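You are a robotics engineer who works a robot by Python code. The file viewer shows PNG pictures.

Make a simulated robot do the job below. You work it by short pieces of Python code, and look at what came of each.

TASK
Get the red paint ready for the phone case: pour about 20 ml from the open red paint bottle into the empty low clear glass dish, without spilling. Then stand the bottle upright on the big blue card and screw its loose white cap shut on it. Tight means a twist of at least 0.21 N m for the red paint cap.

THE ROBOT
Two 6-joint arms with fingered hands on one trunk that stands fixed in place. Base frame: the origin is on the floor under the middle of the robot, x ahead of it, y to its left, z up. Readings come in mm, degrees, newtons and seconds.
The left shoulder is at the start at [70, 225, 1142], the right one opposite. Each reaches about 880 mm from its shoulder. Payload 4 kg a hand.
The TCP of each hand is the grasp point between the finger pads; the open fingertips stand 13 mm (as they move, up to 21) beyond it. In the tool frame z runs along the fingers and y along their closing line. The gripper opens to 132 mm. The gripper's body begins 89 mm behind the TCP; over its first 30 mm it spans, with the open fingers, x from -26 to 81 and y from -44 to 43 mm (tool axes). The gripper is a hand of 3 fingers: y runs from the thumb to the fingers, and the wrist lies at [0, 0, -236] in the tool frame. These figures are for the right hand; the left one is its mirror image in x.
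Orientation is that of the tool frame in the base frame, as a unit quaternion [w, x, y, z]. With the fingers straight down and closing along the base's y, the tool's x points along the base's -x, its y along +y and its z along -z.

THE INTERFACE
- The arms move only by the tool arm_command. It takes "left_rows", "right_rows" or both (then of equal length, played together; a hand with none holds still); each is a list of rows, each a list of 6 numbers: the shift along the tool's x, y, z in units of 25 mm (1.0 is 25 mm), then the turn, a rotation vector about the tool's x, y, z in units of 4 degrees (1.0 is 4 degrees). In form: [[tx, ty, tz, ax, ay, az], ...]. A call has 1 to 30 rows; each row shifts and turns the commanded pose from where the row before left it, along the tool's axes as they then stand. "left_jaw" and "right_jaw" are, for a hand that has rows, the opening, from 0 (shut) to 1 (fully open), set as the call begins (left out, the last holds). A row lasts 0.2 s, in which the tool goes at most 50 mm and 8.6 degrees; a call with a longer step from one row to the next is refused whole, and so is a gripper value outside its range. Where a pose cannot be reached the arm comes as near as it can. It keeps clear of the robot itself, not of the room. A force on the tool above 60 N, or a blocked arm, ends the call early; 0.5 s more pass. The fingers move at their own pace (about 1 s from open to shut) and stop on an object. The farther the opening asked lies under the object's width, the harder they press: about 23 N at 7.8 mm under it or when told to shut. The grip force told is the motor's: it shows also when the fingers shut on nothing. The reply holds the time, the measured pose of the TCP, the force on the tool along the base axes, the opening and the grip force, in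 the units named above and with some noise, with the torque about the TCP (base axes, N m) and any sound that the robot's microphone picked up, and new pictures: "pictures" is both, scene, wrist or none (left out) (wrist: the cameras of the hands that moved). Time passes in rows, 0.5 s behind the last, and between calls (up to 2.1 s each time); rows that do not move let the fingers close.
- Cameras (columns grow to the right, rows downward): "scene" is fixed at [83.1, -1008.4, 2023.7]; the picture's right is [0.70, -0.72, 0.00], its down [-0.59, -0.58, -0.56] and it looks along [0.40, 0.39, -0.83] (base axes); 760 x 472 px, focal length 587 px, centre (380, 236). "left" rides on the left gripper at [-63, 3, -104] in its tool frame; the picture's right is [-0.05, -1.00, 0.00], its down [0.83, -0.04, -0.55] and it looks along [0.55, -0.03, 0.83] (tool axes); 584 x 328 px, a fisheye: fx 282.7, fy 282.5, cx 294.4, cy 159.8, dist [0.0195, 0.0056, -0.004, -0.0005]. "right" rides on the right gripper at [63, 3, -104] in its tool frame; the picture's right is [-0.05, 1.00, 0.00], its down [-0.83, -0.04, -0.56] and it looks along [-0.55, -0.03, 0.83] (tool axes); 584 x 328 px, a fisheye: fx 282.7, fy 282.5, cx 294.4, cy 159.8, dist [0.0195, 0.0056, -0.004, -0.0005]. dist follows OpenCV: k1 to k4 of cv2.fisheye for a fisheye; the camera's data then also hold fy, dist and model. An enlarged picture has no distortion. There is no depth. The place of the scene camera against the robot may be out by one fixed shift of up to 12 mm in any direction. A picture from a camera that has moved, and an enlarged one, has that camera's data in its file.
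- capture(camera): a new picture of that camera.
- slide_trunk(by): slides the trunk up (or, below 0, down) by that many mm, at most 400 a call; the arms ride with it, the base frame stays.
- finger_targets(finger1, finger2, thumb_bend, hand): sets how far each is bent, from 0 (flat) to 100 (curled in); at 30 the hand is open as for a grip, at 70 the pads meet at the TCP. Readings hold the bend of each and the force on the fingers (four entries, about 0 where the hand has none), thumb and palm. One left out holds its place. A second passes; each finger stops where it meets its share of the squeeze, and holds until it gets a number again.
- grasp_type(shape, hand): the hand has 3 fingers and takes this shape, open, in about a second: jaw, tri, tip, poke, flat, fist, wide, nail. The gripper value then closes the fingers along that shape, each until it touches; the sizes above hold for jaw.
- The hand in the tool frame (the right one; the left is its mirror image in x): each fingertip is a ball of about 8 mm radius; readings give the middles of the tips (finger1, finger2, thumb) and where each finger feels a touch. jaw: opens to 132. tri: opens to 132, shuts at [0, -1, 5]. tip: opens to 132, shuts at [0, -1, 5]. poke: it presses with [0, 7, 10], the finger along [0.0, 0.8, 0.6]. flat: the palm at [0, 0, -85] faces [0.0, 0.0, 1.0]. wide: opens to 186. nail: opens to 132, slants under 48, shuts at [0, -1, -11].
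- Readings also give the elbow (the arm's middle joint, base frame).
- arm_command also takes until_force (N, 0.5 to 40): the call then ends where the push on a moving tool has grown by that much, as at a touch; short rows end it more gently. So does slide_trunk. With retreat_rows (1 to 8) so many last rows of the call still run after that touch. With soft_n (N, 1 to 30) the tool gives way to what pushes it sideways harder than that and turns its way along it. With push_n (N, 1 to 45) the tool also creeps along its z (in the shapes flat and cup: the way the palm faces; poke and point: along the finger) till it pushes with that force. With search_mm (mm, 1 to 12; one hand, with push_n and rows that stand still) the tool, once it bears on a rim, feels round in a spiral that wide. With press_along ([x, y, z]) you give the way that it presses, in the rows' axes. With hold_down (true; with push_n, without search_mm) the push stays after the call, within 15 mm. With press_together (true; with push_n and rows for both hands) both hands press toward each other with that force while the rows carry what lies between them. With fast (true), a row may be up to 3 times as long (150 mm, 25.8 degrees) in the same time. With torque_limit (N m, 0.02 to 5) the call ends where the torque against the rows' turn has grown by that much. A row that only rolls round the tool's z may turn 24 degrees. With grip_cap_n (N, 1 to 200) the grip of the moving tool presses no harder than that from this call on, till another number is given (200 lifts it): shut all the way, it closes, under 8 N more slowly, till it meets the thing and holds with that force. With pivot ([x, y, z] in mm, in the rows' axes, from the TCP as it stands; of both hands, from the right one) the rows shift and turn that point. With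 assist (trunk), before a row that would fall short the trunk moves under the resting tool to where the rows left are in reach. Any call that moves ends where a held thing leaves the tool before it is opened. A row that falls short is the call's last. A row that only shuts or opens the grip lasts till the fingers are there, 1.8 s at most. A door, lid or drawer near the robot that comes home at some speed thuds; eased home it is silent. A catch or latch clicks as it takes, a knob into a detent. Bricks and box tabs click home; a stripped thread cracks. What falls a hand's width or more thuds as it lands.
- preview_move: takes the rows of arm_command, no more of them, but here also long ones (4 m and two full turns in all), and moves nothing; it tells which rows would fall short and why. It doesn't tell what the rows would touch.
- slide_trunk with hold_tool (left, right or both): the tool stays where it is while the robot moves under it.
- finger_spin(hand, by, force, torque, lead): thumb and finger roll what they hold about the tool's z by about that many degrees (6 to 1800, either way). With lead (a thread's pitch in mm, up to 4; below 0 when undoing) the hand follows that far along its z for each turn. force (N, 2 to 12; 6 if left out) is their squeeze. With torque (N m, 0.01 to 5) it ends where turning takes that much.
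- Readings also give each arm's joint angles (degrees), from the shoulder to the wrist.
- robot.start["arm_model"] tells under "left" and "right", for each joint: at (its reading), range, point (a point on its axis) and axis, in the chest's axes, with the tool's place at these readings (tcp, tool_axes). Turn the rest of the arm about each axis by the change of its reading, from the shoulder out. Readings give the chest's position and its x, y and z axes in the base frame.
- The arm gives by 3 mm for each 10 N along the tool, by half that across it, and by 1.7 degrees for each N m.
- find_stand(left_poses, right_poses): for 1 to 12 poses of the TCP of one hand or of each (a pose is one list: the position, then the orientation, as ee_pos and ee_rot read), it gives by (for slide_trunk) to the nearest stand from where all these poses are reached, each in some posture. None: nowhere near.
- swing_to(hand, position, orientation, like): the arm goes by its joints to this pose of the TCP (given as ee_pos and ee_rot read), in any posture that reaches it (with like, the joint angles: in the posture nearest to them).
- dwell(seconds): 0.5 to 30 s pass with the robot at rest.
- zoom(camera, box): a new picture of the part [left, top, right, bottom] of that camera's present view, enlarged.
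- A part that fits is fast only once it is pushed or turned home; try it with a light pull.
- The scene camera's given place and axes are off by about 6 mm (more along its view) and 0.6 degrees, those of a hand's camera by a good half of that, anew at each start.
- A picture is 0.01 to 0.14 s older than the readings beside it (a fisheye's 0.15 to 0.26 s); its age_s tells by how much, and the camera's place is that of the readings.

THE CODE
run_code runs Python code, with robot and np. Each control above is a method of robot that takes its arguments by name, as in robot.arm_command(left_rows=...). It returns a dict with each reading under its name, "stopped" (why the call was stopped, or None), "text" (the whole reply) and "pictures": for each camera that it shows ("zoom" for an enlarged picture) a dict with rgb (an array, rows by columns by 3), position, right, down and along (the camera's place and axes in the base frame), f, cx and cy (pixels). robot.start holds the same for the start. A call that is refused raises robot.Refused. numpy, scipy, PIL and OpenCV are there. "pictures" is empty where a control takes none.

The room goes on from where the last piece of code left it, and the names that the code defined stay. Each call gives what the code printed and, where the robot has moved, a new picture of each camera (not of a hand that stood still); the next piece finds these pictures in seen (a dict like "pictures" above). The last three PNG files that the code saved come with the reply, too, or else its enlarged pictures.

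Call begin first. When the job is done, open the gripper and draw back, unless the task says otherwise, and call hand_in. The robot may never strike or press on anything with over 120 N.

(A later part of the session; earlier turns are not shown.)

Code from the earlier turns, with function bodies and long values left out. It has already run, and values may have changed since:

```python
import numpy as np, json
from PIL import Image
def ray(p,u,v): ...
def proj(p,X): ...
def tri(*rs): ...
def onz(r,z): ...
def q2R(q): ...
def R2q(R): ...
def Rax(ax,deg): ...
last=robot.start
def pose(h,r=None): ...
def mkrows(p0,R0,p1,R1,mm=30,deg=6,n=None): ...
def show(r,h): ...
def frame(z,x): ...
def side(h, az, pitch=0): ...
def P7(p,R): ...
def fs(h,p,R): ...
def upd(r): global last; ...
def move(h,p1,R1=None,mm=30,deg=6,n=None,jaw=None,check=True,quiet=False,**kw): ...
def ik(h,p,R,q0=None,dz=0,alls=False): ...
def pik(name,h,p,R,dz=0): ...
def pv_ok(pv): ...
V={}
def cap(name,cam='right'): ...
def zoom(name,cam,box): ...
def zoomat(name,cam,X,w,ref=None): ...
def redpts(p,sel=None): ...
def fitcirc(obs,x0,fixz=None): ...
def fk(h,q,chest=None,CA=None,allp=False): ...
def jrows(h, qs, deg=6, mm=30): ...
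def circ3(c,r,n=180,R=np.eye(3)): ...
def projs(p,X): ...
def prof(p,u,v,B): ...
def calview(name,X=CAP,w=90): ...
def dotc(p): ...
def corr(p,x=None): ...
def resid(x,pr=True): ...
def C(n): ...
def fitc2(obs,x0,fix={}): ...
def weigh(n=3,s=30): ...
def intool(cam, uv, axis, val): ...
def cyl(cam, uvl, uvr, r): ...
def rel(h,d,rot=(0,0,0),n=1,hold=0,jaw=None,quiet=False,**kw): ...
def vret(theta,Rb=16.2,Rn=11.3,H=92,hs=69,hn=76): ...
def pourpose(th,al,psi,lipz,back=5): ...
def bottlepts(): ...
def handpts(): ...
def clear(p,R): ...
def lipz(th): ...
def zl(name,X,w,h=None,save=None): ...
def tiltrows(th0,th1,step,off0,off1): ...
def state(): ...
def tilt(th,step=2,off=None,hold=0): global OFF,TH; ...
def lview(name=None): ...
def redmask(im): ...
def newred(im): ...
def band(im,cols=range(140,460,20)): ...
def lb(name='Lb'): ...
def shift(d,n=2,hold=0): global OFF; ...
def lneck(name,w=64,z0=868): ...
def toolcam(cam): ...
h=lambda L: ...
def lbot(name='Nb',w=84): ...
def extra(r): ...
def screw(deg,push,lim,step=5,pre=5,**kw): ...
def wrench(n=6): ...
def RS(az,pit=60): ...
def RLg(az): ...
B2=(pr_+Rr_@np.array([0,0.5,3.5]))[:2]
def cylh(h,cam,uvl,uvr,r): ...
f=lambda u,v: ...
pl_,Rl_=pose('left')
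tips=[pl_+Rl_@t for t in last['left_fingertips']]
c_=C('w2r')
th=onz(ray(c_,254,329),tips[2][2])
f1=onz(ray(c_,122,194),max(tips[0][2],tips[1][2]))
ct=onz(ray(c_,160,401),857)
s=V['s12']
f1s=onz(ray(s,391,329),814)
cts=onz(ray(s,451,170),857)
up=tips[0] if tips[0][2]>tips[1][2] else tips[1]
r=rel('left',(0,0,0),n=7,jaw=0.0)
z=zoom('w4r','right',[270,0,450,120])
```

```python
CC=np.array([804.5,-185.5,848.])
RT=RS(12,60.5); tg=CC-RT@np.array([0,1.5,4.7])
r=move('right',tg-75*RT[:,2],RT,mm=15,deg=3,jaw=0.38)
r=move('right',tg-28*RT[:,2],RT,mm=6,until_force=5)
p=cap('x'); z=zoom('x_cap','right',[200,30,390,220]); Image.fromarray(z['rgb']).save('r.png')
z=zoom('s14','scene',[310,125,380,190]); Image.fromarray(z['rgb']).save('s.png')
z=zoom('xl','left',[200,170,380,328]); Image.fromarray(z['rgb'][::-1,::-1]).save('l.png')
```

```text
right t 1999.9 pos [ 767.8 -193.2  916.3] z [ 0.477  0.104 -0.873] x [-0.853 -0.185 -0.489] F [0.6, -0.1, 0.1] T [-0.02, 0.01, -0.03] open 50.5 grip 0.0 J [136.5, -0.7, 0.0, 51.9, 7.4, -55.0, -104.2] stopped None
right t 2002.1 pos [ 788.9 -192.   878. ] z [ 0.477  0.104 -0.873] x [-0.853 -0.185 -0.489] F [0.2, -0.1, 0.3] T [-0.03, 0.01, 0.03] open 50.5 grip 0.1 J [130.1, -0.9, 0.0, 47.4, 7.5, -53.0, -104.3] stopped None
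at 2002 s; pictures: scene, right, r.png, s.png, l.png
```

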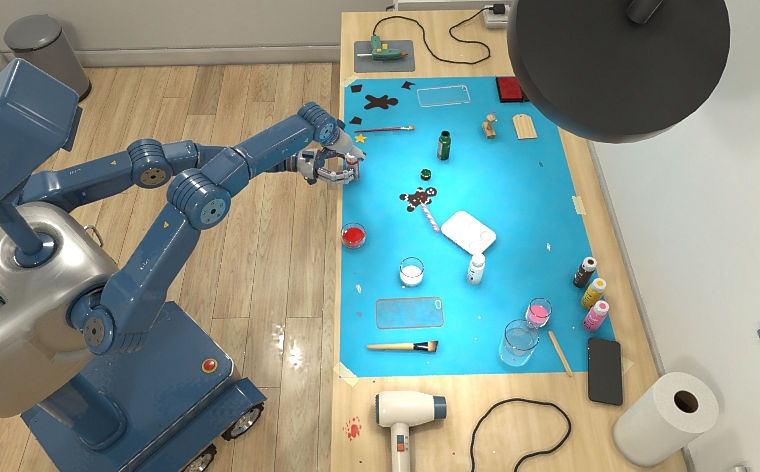

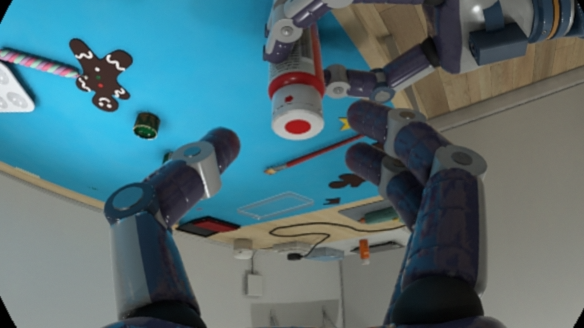

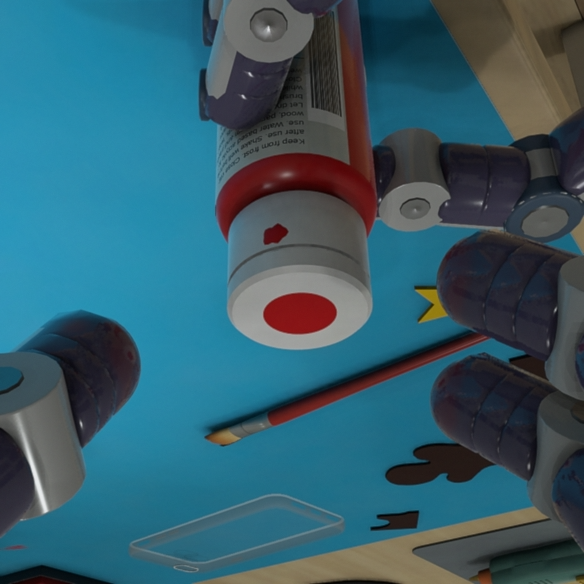

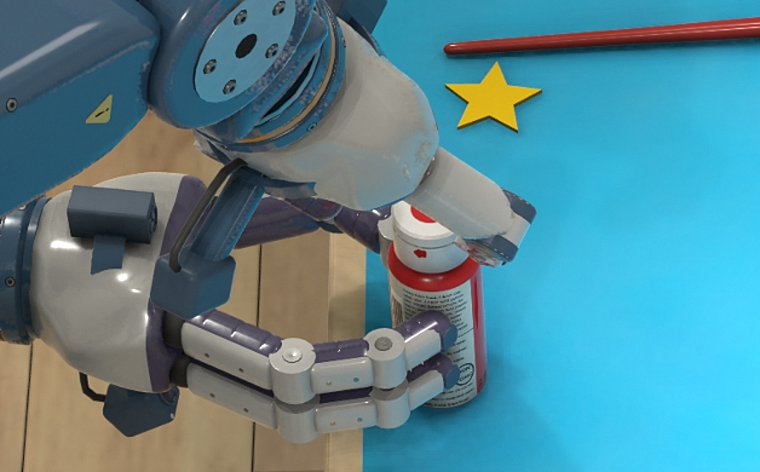

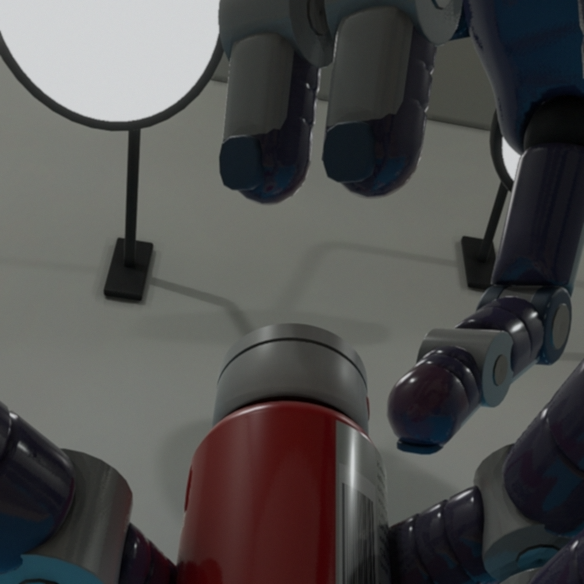

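```python
c_=C('x_cap'); x_,e_=fitc2([(c_,[(227,306),(372,304),(300,350),(300,265),(250,338),(350,337)])],[804,-185,856,14.6],{3:14.6}); print(x_,e_)
pr_,Rr_=pose('right'); top=Rr_.T@(x_[:3]-pr_)-np.array([-0.4,2.5,3.5])
ctr=top+Rr_.T@np.array([0,0,-8.5]); d_=ctr-np.array([0,1.5,4.7]); print(top,ctr,d_, 'world',pr_+Rr_@ctr)
```

```text
[ 807.68 -184.05  852.46   14.6 ] [-0.  -0.2  0.2  0.2 -0.2  0.1]
[-4.604  1.286 28.575] [-0.451  1.284 35.991] [-0.451 -0.216 31.291] world [ 806.197 -186.93   846.818]
at 2002 s; pictures: none, as the robot has not moved
```

```python
r=rel('right',(-0.5,-0.2,30),n=10,until_force=4)
r=rel('right',(0,0,0),n=3,jaw=0.27)
p=cap('x2'); z=zoom('x2_cap','right',[200,60,390,250]); Image.fromarray(z['rgb']).save('r.png')
z=zoom('s15','scene',[320,135,380,190]); Image.fromarray(z['rgb']).save('s.png')
z=zoom('xl2','left',[220,180,360,310]); Image.fromarray(z['rgb'][::-1,::-1]).save('l.png')
```

```text
right t 2004.7 pos [ 804.  -187.6  852.3] z [ 0.478  0.101 -0.873] x [-0.853 -0.183 -0.488] F [0.6, 0.2, 0.6] T [-0.02, -0.01, -0.02] open 50.5 grip 0.1 J [124.7, -1.3, 0.0, 41.8, 7.4, -53.1, -103.8] stopped None
right t 2006.2 pos [ 803.9 -187.6  852.3] z [ 0.478  0.101 -0.873] x [-0.853 -0.183 -0.488] F [0.7, 0.0, -0.5] T [-0.02, -0.02, -0.01] open 35.2 grip 0.1 J [124.7, -1.3, 0.0, 41.9, 7.5, -53.1, -103.8] stopped None
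at 2006 s; pictures: scene, right, r.png, s.png, l.png
```

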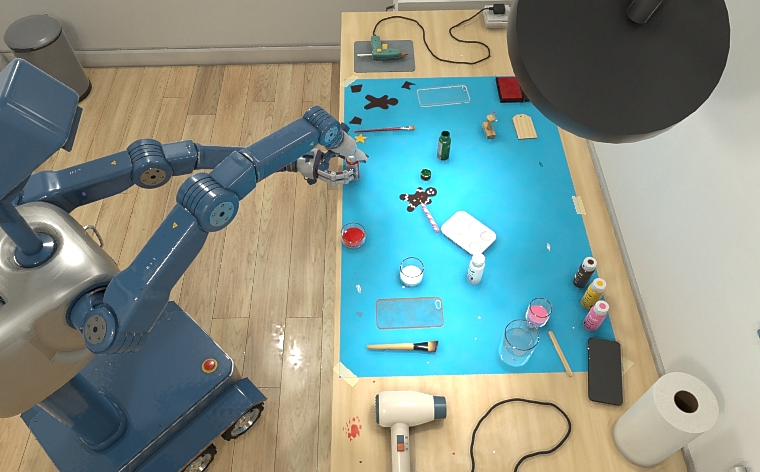

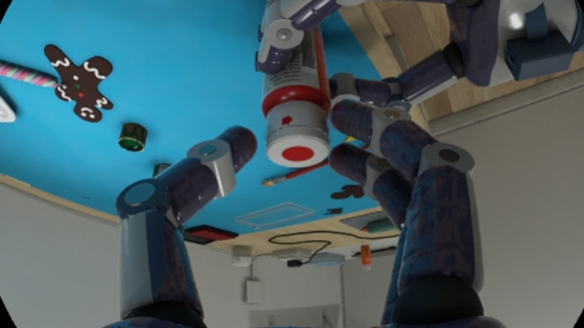

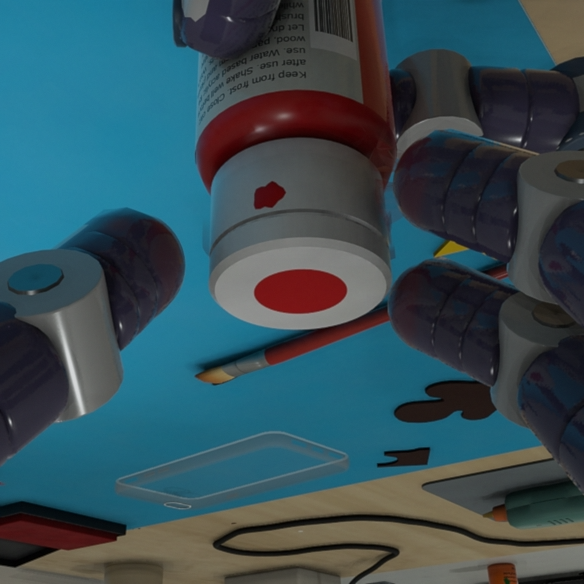

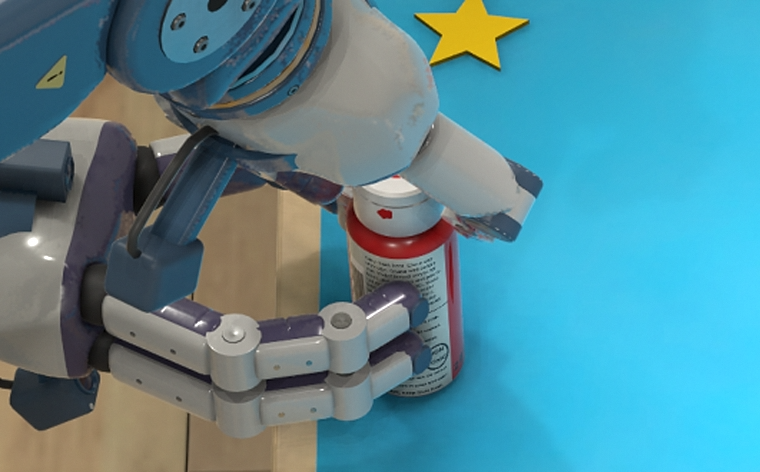

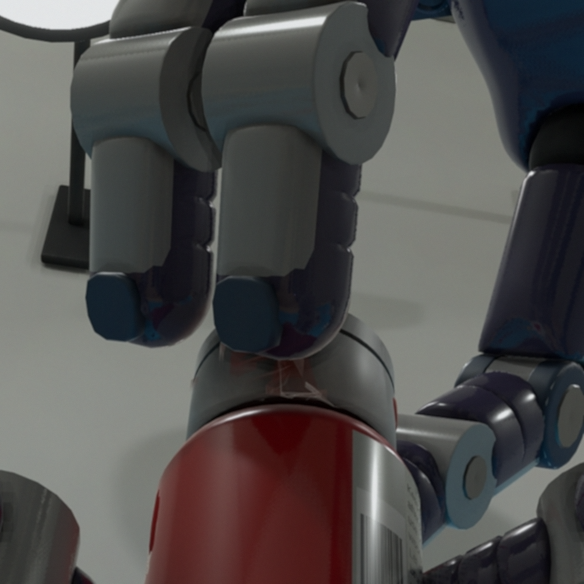

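```python
c_=C('x2_cap'); x_,e_=fitc2([(c_,[(209,284),(391,282),(301,329),(300,237),(240,318),(362,317)])],[804,-185,856,14.6],{3:14.6}); print(x_,e_)
pr_,Rr_=pose('right'); top=Rr_.T@(x_[:3]-pr_)-np.array([-0.4,2.5,3.5])
ctr=top+Rr_.T@np.array([0,0,-8.5]); d_=ctr-np.array([0,1.5,4.7]); print(top,ctr,d_)
if np.abs(d_).max()<4:
    r=rel('right',(d_[0]*.6,d_[1]*.6+.3,d_[2]*.6),n=2,hold=1)
    r=rel('right',(0,0,0),n=7,jaw=0.0,grip_cap_n=200); print(r['right_touch'],r['right_finger forces'],r['right_fingertips'],r['right_mean force'],r['left_mean force'])
    pr_,Rr_=pose('right'); print([(pr_+Rr_@t).round(1) for t in r['right_touch']])
z=zoom('x3_cap','right',[200,60,390,250]); Image.fromarray(z['rgb']).save('r.png')
z=zoom('xl3','left',[220,180,360,310]); Image.fromarray(z['rgb'][::-1,::-1]).save('l.png')
```

```text
[ 805.33 -183.39  852.76   14.6 ] [-0.1 -0.2  0.2  0.3 -0.1  0.3]
[-1.816  1.317 -2.792] [2.336 1.327 4.625] [ 2.336 -0.173 -0.075]
right t 2006.8 pos [ 802.4 -187.7  851.1] z [ 0.478  0.099 -0.873] x [-0.853 -0.184 -0.488] F [-0.7, 0.1, -0.1] T [-0.02, 0.01, -0.03] open 35.5 grip 0.2 J [125.1, -1.3, 0.0, 43.0, 7.5, -52.4, -103.9] stopped None
right t 2009.2 pos [ 802.5 -187.5  850.7] z [ 0.478  0.101 -0.873] x [-0.853 -0.183 -0.488] F [-0.2, 0.5, -0.2] T [0.07, 0.01, -0.03] open 21.5 grip 22.6 J [125.0, -1.3, 0.0, 42.8, 7.5, -52.6, -103.9] stopped None
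[[9.2, 13.0, 5.9], [-9.6, 14.5, 2.5], [-1.1, -12.4, 2.7]] [11.4, 10.6, 0.1, 0.0, 20.3, 0.0] [[12.5, 17.4, 5.0], [-11.7, 18.8, 5.5], [0.7, -17.9, 2.9]] [-0.03, 0.45, 0.02] [0.1, -0.29, 0.66]
[array([ 794.7, -175.9,  841. ]), array([ 808.8, -171.3,  853.2]), array([ 807.3, -199.2,  848.9])]
at 2009 s; pictures: scene, right, left, r.png, l.png
```

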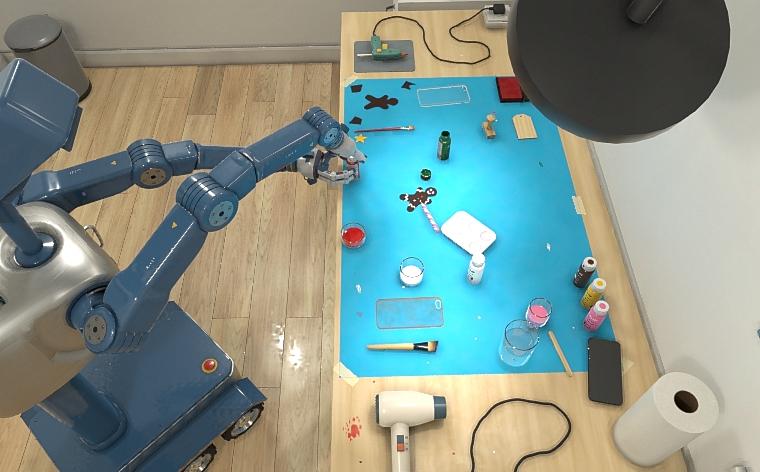

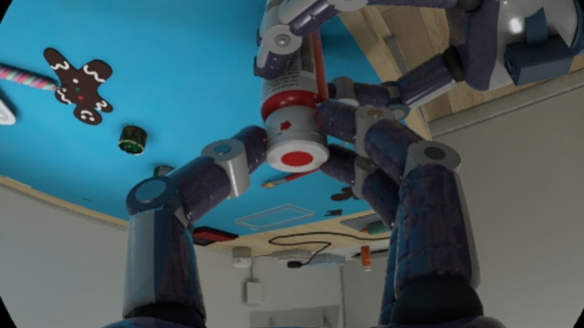

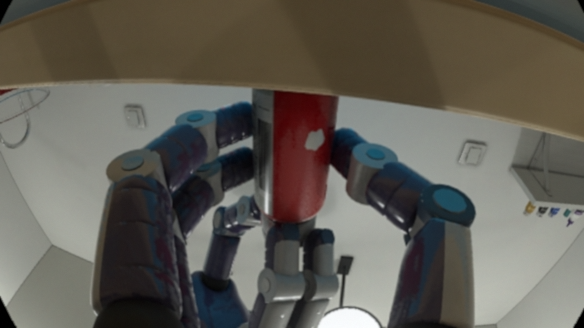

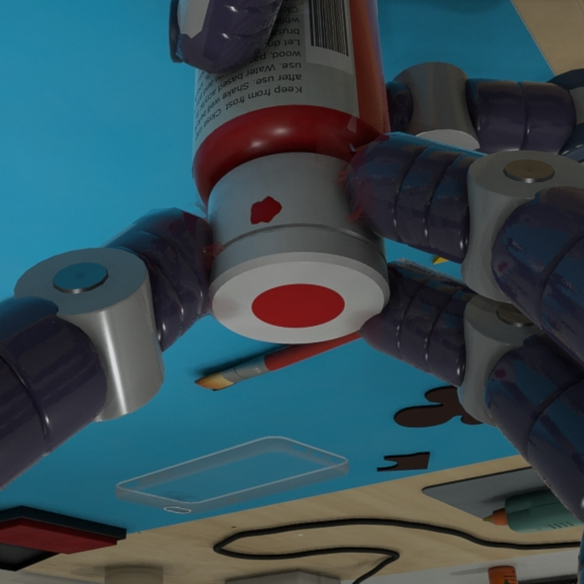

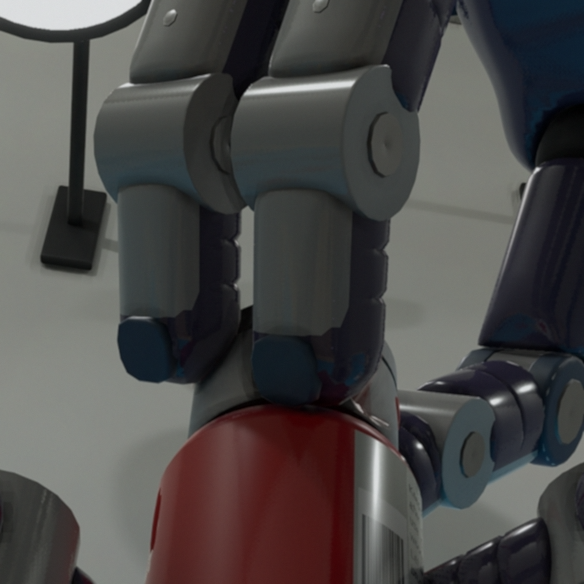

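```python
AX=np.array([804.8,-185.5])
def tq(n=6):
    out={'right':[],'left':[]};Fs=[]
    for i in range(n):
        d=upd(robot.dwell(seconds=0.5)); Fs.append(d['right_wrist_force'])
        for h in out:
            p=np.array(d[h+'_ee_pos']);F=d[h+'_wrist_force'];rr=(p[:2]-AX)/1000
            out[h].append(d[h+'_wrist_torque'][2]+rr[0]*F[1]-rr[1]*F[0])
    return np.mean(out['right']),np.mean(out['left']),np.mean(Fs,0).round(1)
pr_,Rr_=pose('right'); AXT=Rr_.T@np.array([0,0,-1.]); PV=[0.3,1.8,4.3]
print(tq())
TW=0; ims=[zoom('t0','right',[230,50,360,180])['rgb']]
for i in range(8):
    r=rel('right',(0,0,0),rot=AXT*3,n=2,pivot=PV,quiet=True); TW+=3
    t=tq(); print(TW,np.round(t[:2],3),t[2],r['stopped'],r['right_opening'],[l for l in r['text'].split('\n') if not l.startswith(('left','right','chest','trunk','time'))])
    if t[0]>0.30 or r['stopped'] or np.abs(t[2]).max()>6: break
ims.append(zoom('t1','right',[230,50,360,180])['rgb']); Image.fromarray(np.hstack(ims)).save('r.png')
print(last['right_touch'],last['left_touch'])
```

```text
(np.float64(-0.019313333333333293), np.float64(0.014581666666666666), array([0.1, 0.6, 0.1]))
3 [ 0.087 -0.057] [-0.6  0.7  0. ] None 21.4 []
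6 [ 0.129 -0.127] [-0.3  1.5 -0. ] None 21.7 []
9 [ 0.177 -0.167] [-0.8  1.9 -0.2] None 21.7 []
12 [ 0.239 -0.225] [0.4 1.9 0.2] None 21.5 []
15 [ 0.284 -0.275] [-0.1  2.3  0.1] None 21.5 []
18 [ 0.312 -0.305] [0.  2.  0.3] None 21.2 []
[[9.0, 13.4, 6.1], [-10.1, 14.7, 2.5], [-0.4, -13.9, 2.6]] [[-10.9, 16.1, 5.1], [12.1, 16.7, 5.6], [-0.9, -17.0, 3.6]]
at 2035 s; pictures: scene, right, left, r.png
```

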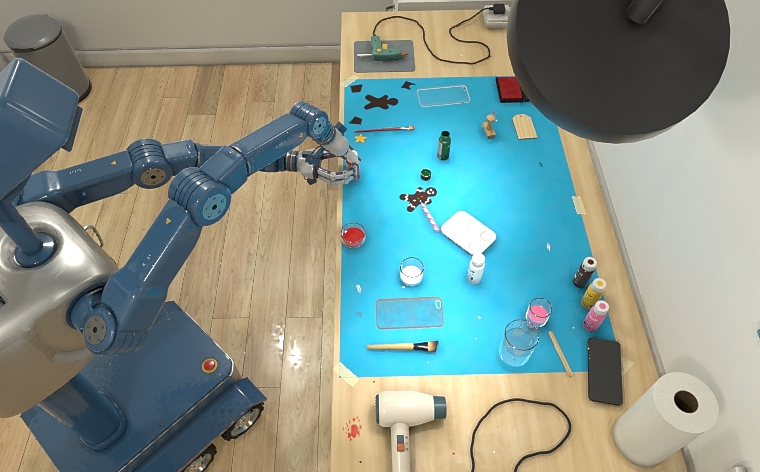

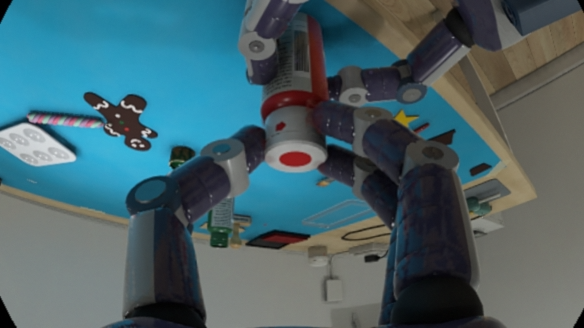

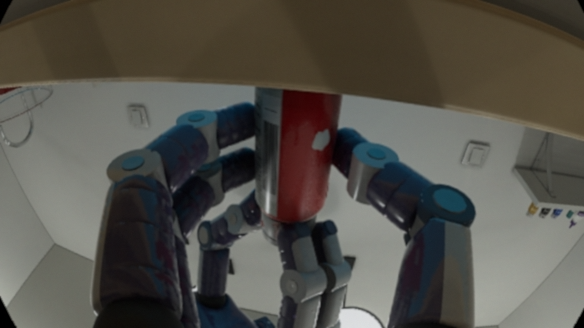

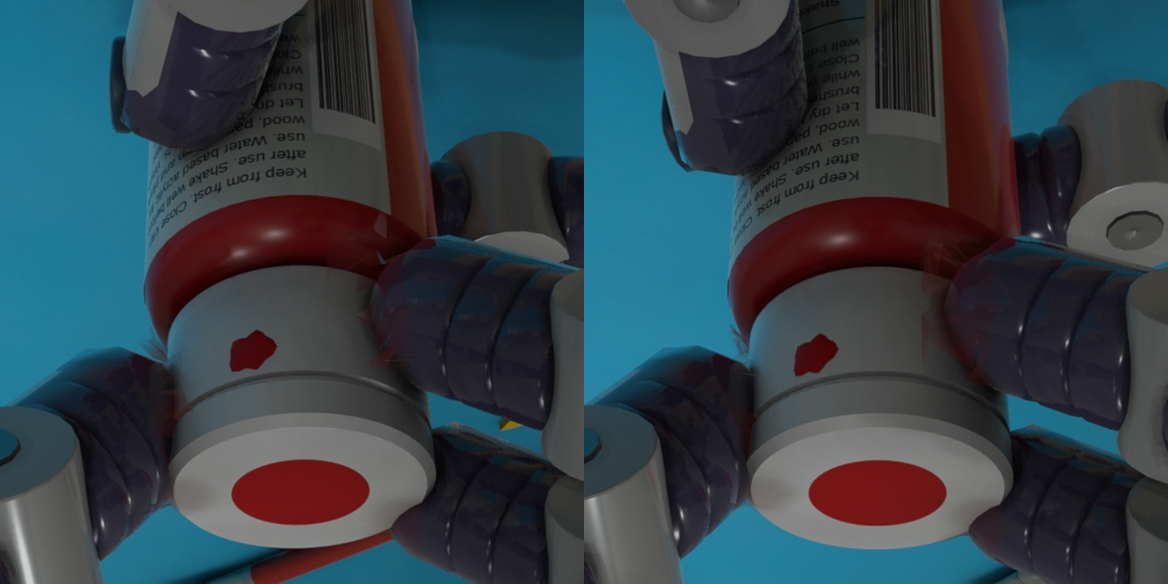

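```python
r=rel('right',(0,0,0),rot=AXT*-5,n=3,pivot=PV,quiet=True); t=tq(4); print(t)
if t[0]>0.1:
    r=rel('right',(0,0,0),rot=AXT*-2,n=2,pivot=PV,quiet=True); print(tq(4))
r=rel('right',(0,0,0),n=3,jaw=0.27)
r=rel('right',(0,0,0),n=2,jaw=0.4)
r=rel('right',(0,0,-30),n=6)
z=zoom('y_cap','right',[200,30,390,220]); Image.fromarray(z['rgb']).save('r.png')
r=rel('right',(0,0,-60),n=6)
d=upd(robot.dwell(seconds=2)); print(d['left_mean force'],d['left_wrist_torque'])
r=rel('left',(0,0,0),n=3,jaw=0.3)
r=rel('left',(0,0,0),n=3,jaw=0.52)
z=zoom('s16','scene',[310,125,390,195]); Image.fromarray(z['rgb']).save('s.png')
```

```text
(np.float64(0.17630749999999998), np.float64(-0.176315), array([-0.9,  1.4, -0.6]))
(np.float64(0.1555150000000001), np.float64(-0.15730750000000007), array([-1.2,  1.4,  0.2]))
right t 2042.7 pos [ 803.8 -186.7  851.2] z [ 0.491  0.011 -0.871] x [-0.871 -0.012 -0.491] F [-0.3, 0.5, -0.4] T [0.0, -0.04, -0.01] open 36.8 grip 0.0 J [126.2, -3.5, 0.0, 44.9, 1.3, -50.6, -88.0] stopped None
right t 2043.8 pos [ 803.8 -186.8  851.3] z [ 0.495  0.014 -0.869] x [-0.869 -0.013 -0.495] F [-0.8, 0.7, 0.1] T [-0.03, -0.04, 0.01] open 52.3 grip 0.1 J [126.2, -3.5, 0.0, 44.9, 1.3, -50.6, -88.0] stopped None
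right t 2045.3 pos [ 787.4 -188.1  876.6] z [ 0.495  0.014 -0.869] x [-0.869 -0.013 -0.495] F [-0.3, -1.0, -0.2] T [0.0, 0.04, 0.04] open 52.3 grip 0.1 J [131.2, -3.4, 0.0, 49.5, 1.7, -50.9, -88.3] stopped None
right t 2046.9 pos [ 755.9 -188.1  928.4] z [ 0.497  0.014 -0.868] x [-0.868 -0.013 -0.497] F [-0.7, 0.3, 0.7] T [0.03, 0.0, -0.02] open 52.3 grip 0.1 J [140.1, -3.8, 0.0, 56.2, 2.4, -53.1, -88.6] stopped None
[-0.03, 0.04, 0.12] [-0.04, 0.01, 0.02]
left t 2050.2 pos [ 804.7 -182.2  800.7] z [ 0.59  -0.807 -0.003] x [-0.    -0.003  1.   ] F [0.2, 0.0, -0.7] T [-0.04, 0.0, 0.01] open 39.2 grip 0.1 J [98.3, -21.3, 0.0, 35.6, -51.6, 43.4, -44.7] stopped None
left t 2051.4 pos [ 804.7 -182.3  800.7] z [ 0.59  -0.807 -0.003] x [-0.    -0.003  1.   ] F [-0.2, 0.4, 1.3] T [-0.01, -0.01, -0.03] open 67.7 grip 0.1 J [98.3, -21.3, 0.0, 35.6, -51.6, 43.4, -44.7] stopped None
at 2051 s; pictures: scene, right, left, r.png, s.png
```

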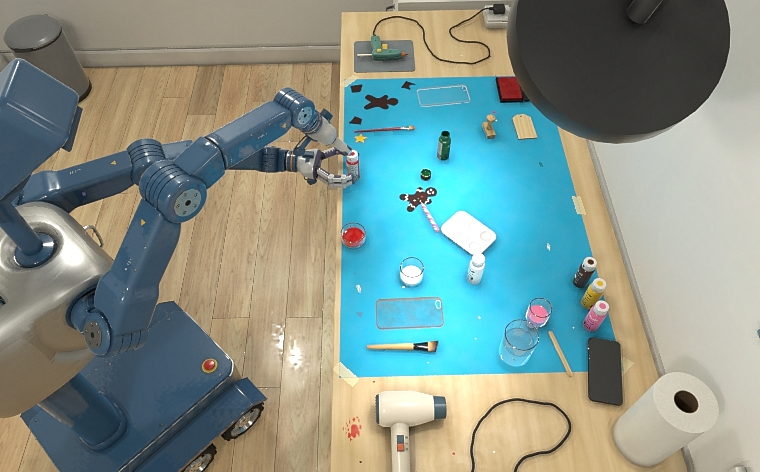

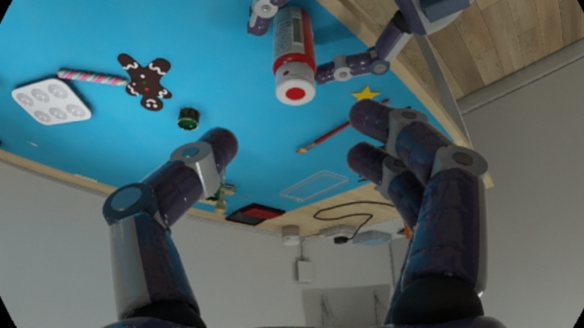

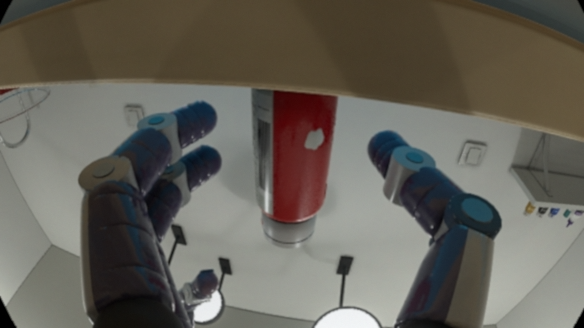

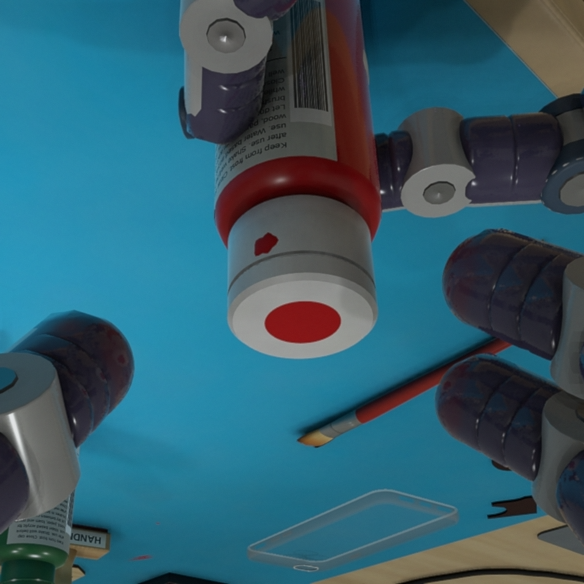

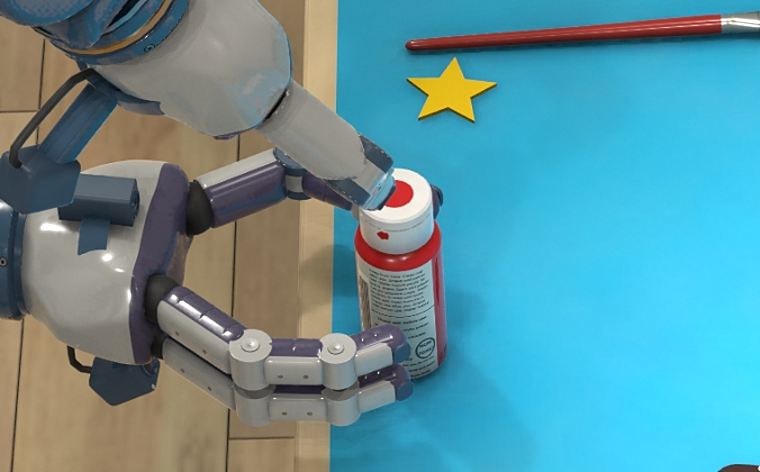

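```python
r=rel('left',(0,0,-70),n=12)
r=move('left',(720,-20,830),side('left',-48,0)@Rax([0,0,1],180),mm=20,deg=4,jaw=1.0)
p=cap('fin_r'); z=zoom('fin_rz','right',[220,0,380,130]); Image.fromarray(z['rgb'][::-1,::-1]).save('r.png')
r=upd(robot.slide_trunk(by=200)); show(r,'right')
r=move('right',(600,-225,1100),RS(0,75),mm=25,deg=4,jaw=1.0)
a_=zoom('fin1','scene',[315,125,435,335])['rgb']; Image.fromarray(a_).save('s1.png')
b_=zoom('fin2','scene',[325,135,385,195])['rgb']; c_=zoom('fin3','scene',[325,205,385,265])['rgb']
Image.fromarray(np.hstack([b_,c_])).save('s2.png')
```

```text
left t 2054.9 pos [ 762.2 -125.6  801.1] z [ 0.601 -0.799 -0.001] x [0.004 0.001 1.   ] F [0.4, -0.6, 0.2] T [0.02, -0.05, -0.04] open 67.7 grip 0.0 J [112.8, -19.8, 0.0, 66.0, -41.7, 58.3, -56.0] stopped None
left t 2056.6 pos [719.7 -19.7 833.3] z [ 0.672 -0.741 -0.002] x [ 0.001 -0.002  1.   ] F [-0.6, -0.3, -0.5] T [-0.02, -0.01, 0.01] open 131.3 grip 0.0 J [126.8, -12.0, 0.0, 92.1, -41.2, 68.4, -63.5] stopped None
right t 2059.5 pos [ 756.5 -188.2 1127.1] z [ 0.493  0.013 -0.87 ] x [-0.87  -0.011 -0.493] F [0.5, -0.7, 0.3] T [0.01, 0.01, 0.02] open 52.3 grip 0.1 J [140.8, -3.8, 0.0, 57.4, 2.5, -52.8, -88.6] stopped None
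right t 2061.4 pos [ 602.9 -225.9 1101.2] z [ 0.266 -0.005 -0.964] x [-0.964 -0.007 -0.266] F [0.2, -0.3, 0.1] T [0.02, -0.02, -0.01] open 130.9 grip 0.0 J [160.9, -0.1, 0.0, 90.5, -0.2, -53.8, -90.1] stopped None
at 2061 s; pictures: scene, right, left, r.png, s1.png, s2.png
```

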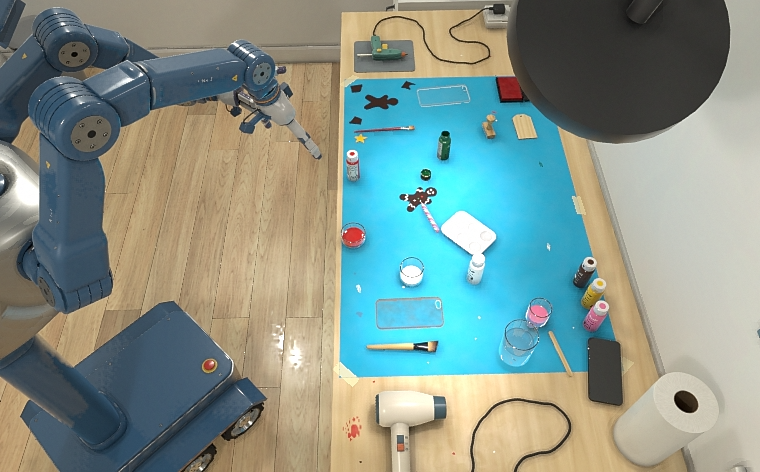

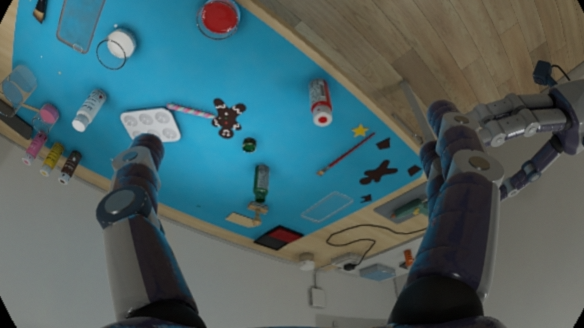

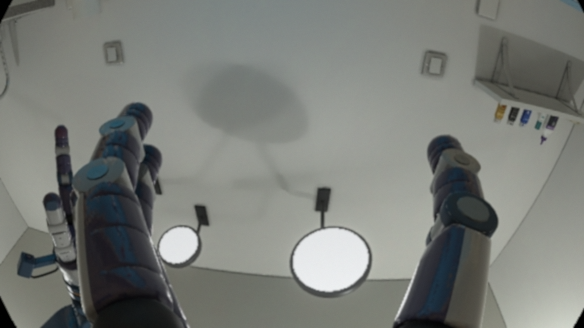

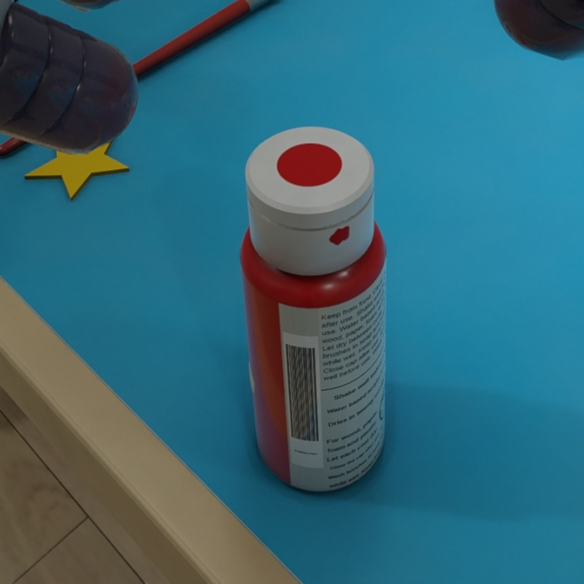

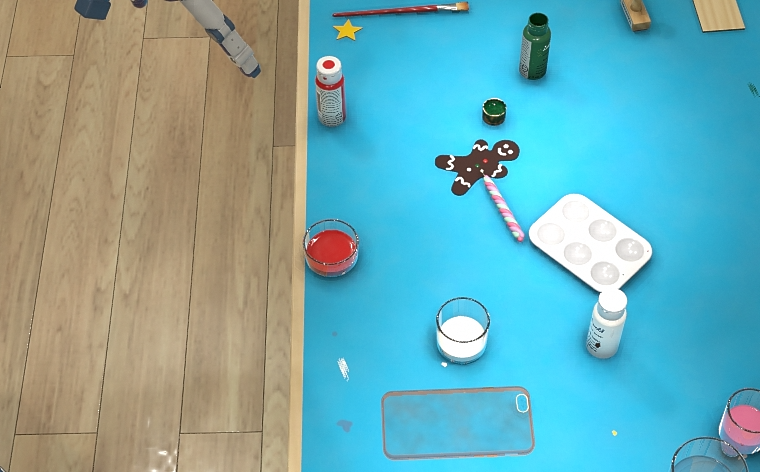

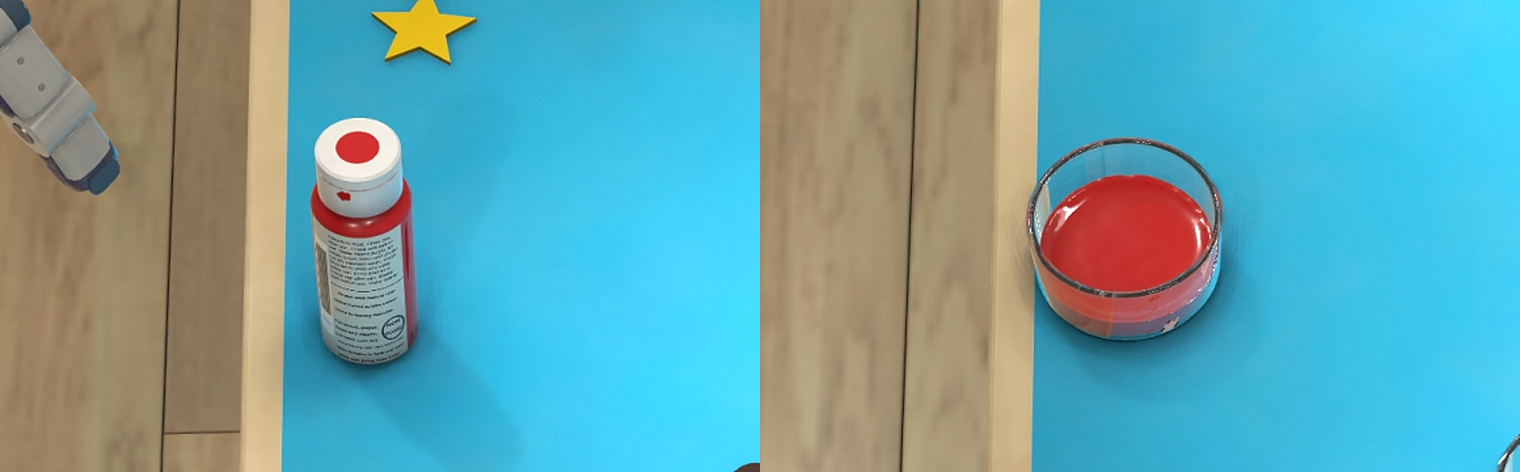

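Request:
hand_in()

```text
Handed in.
```

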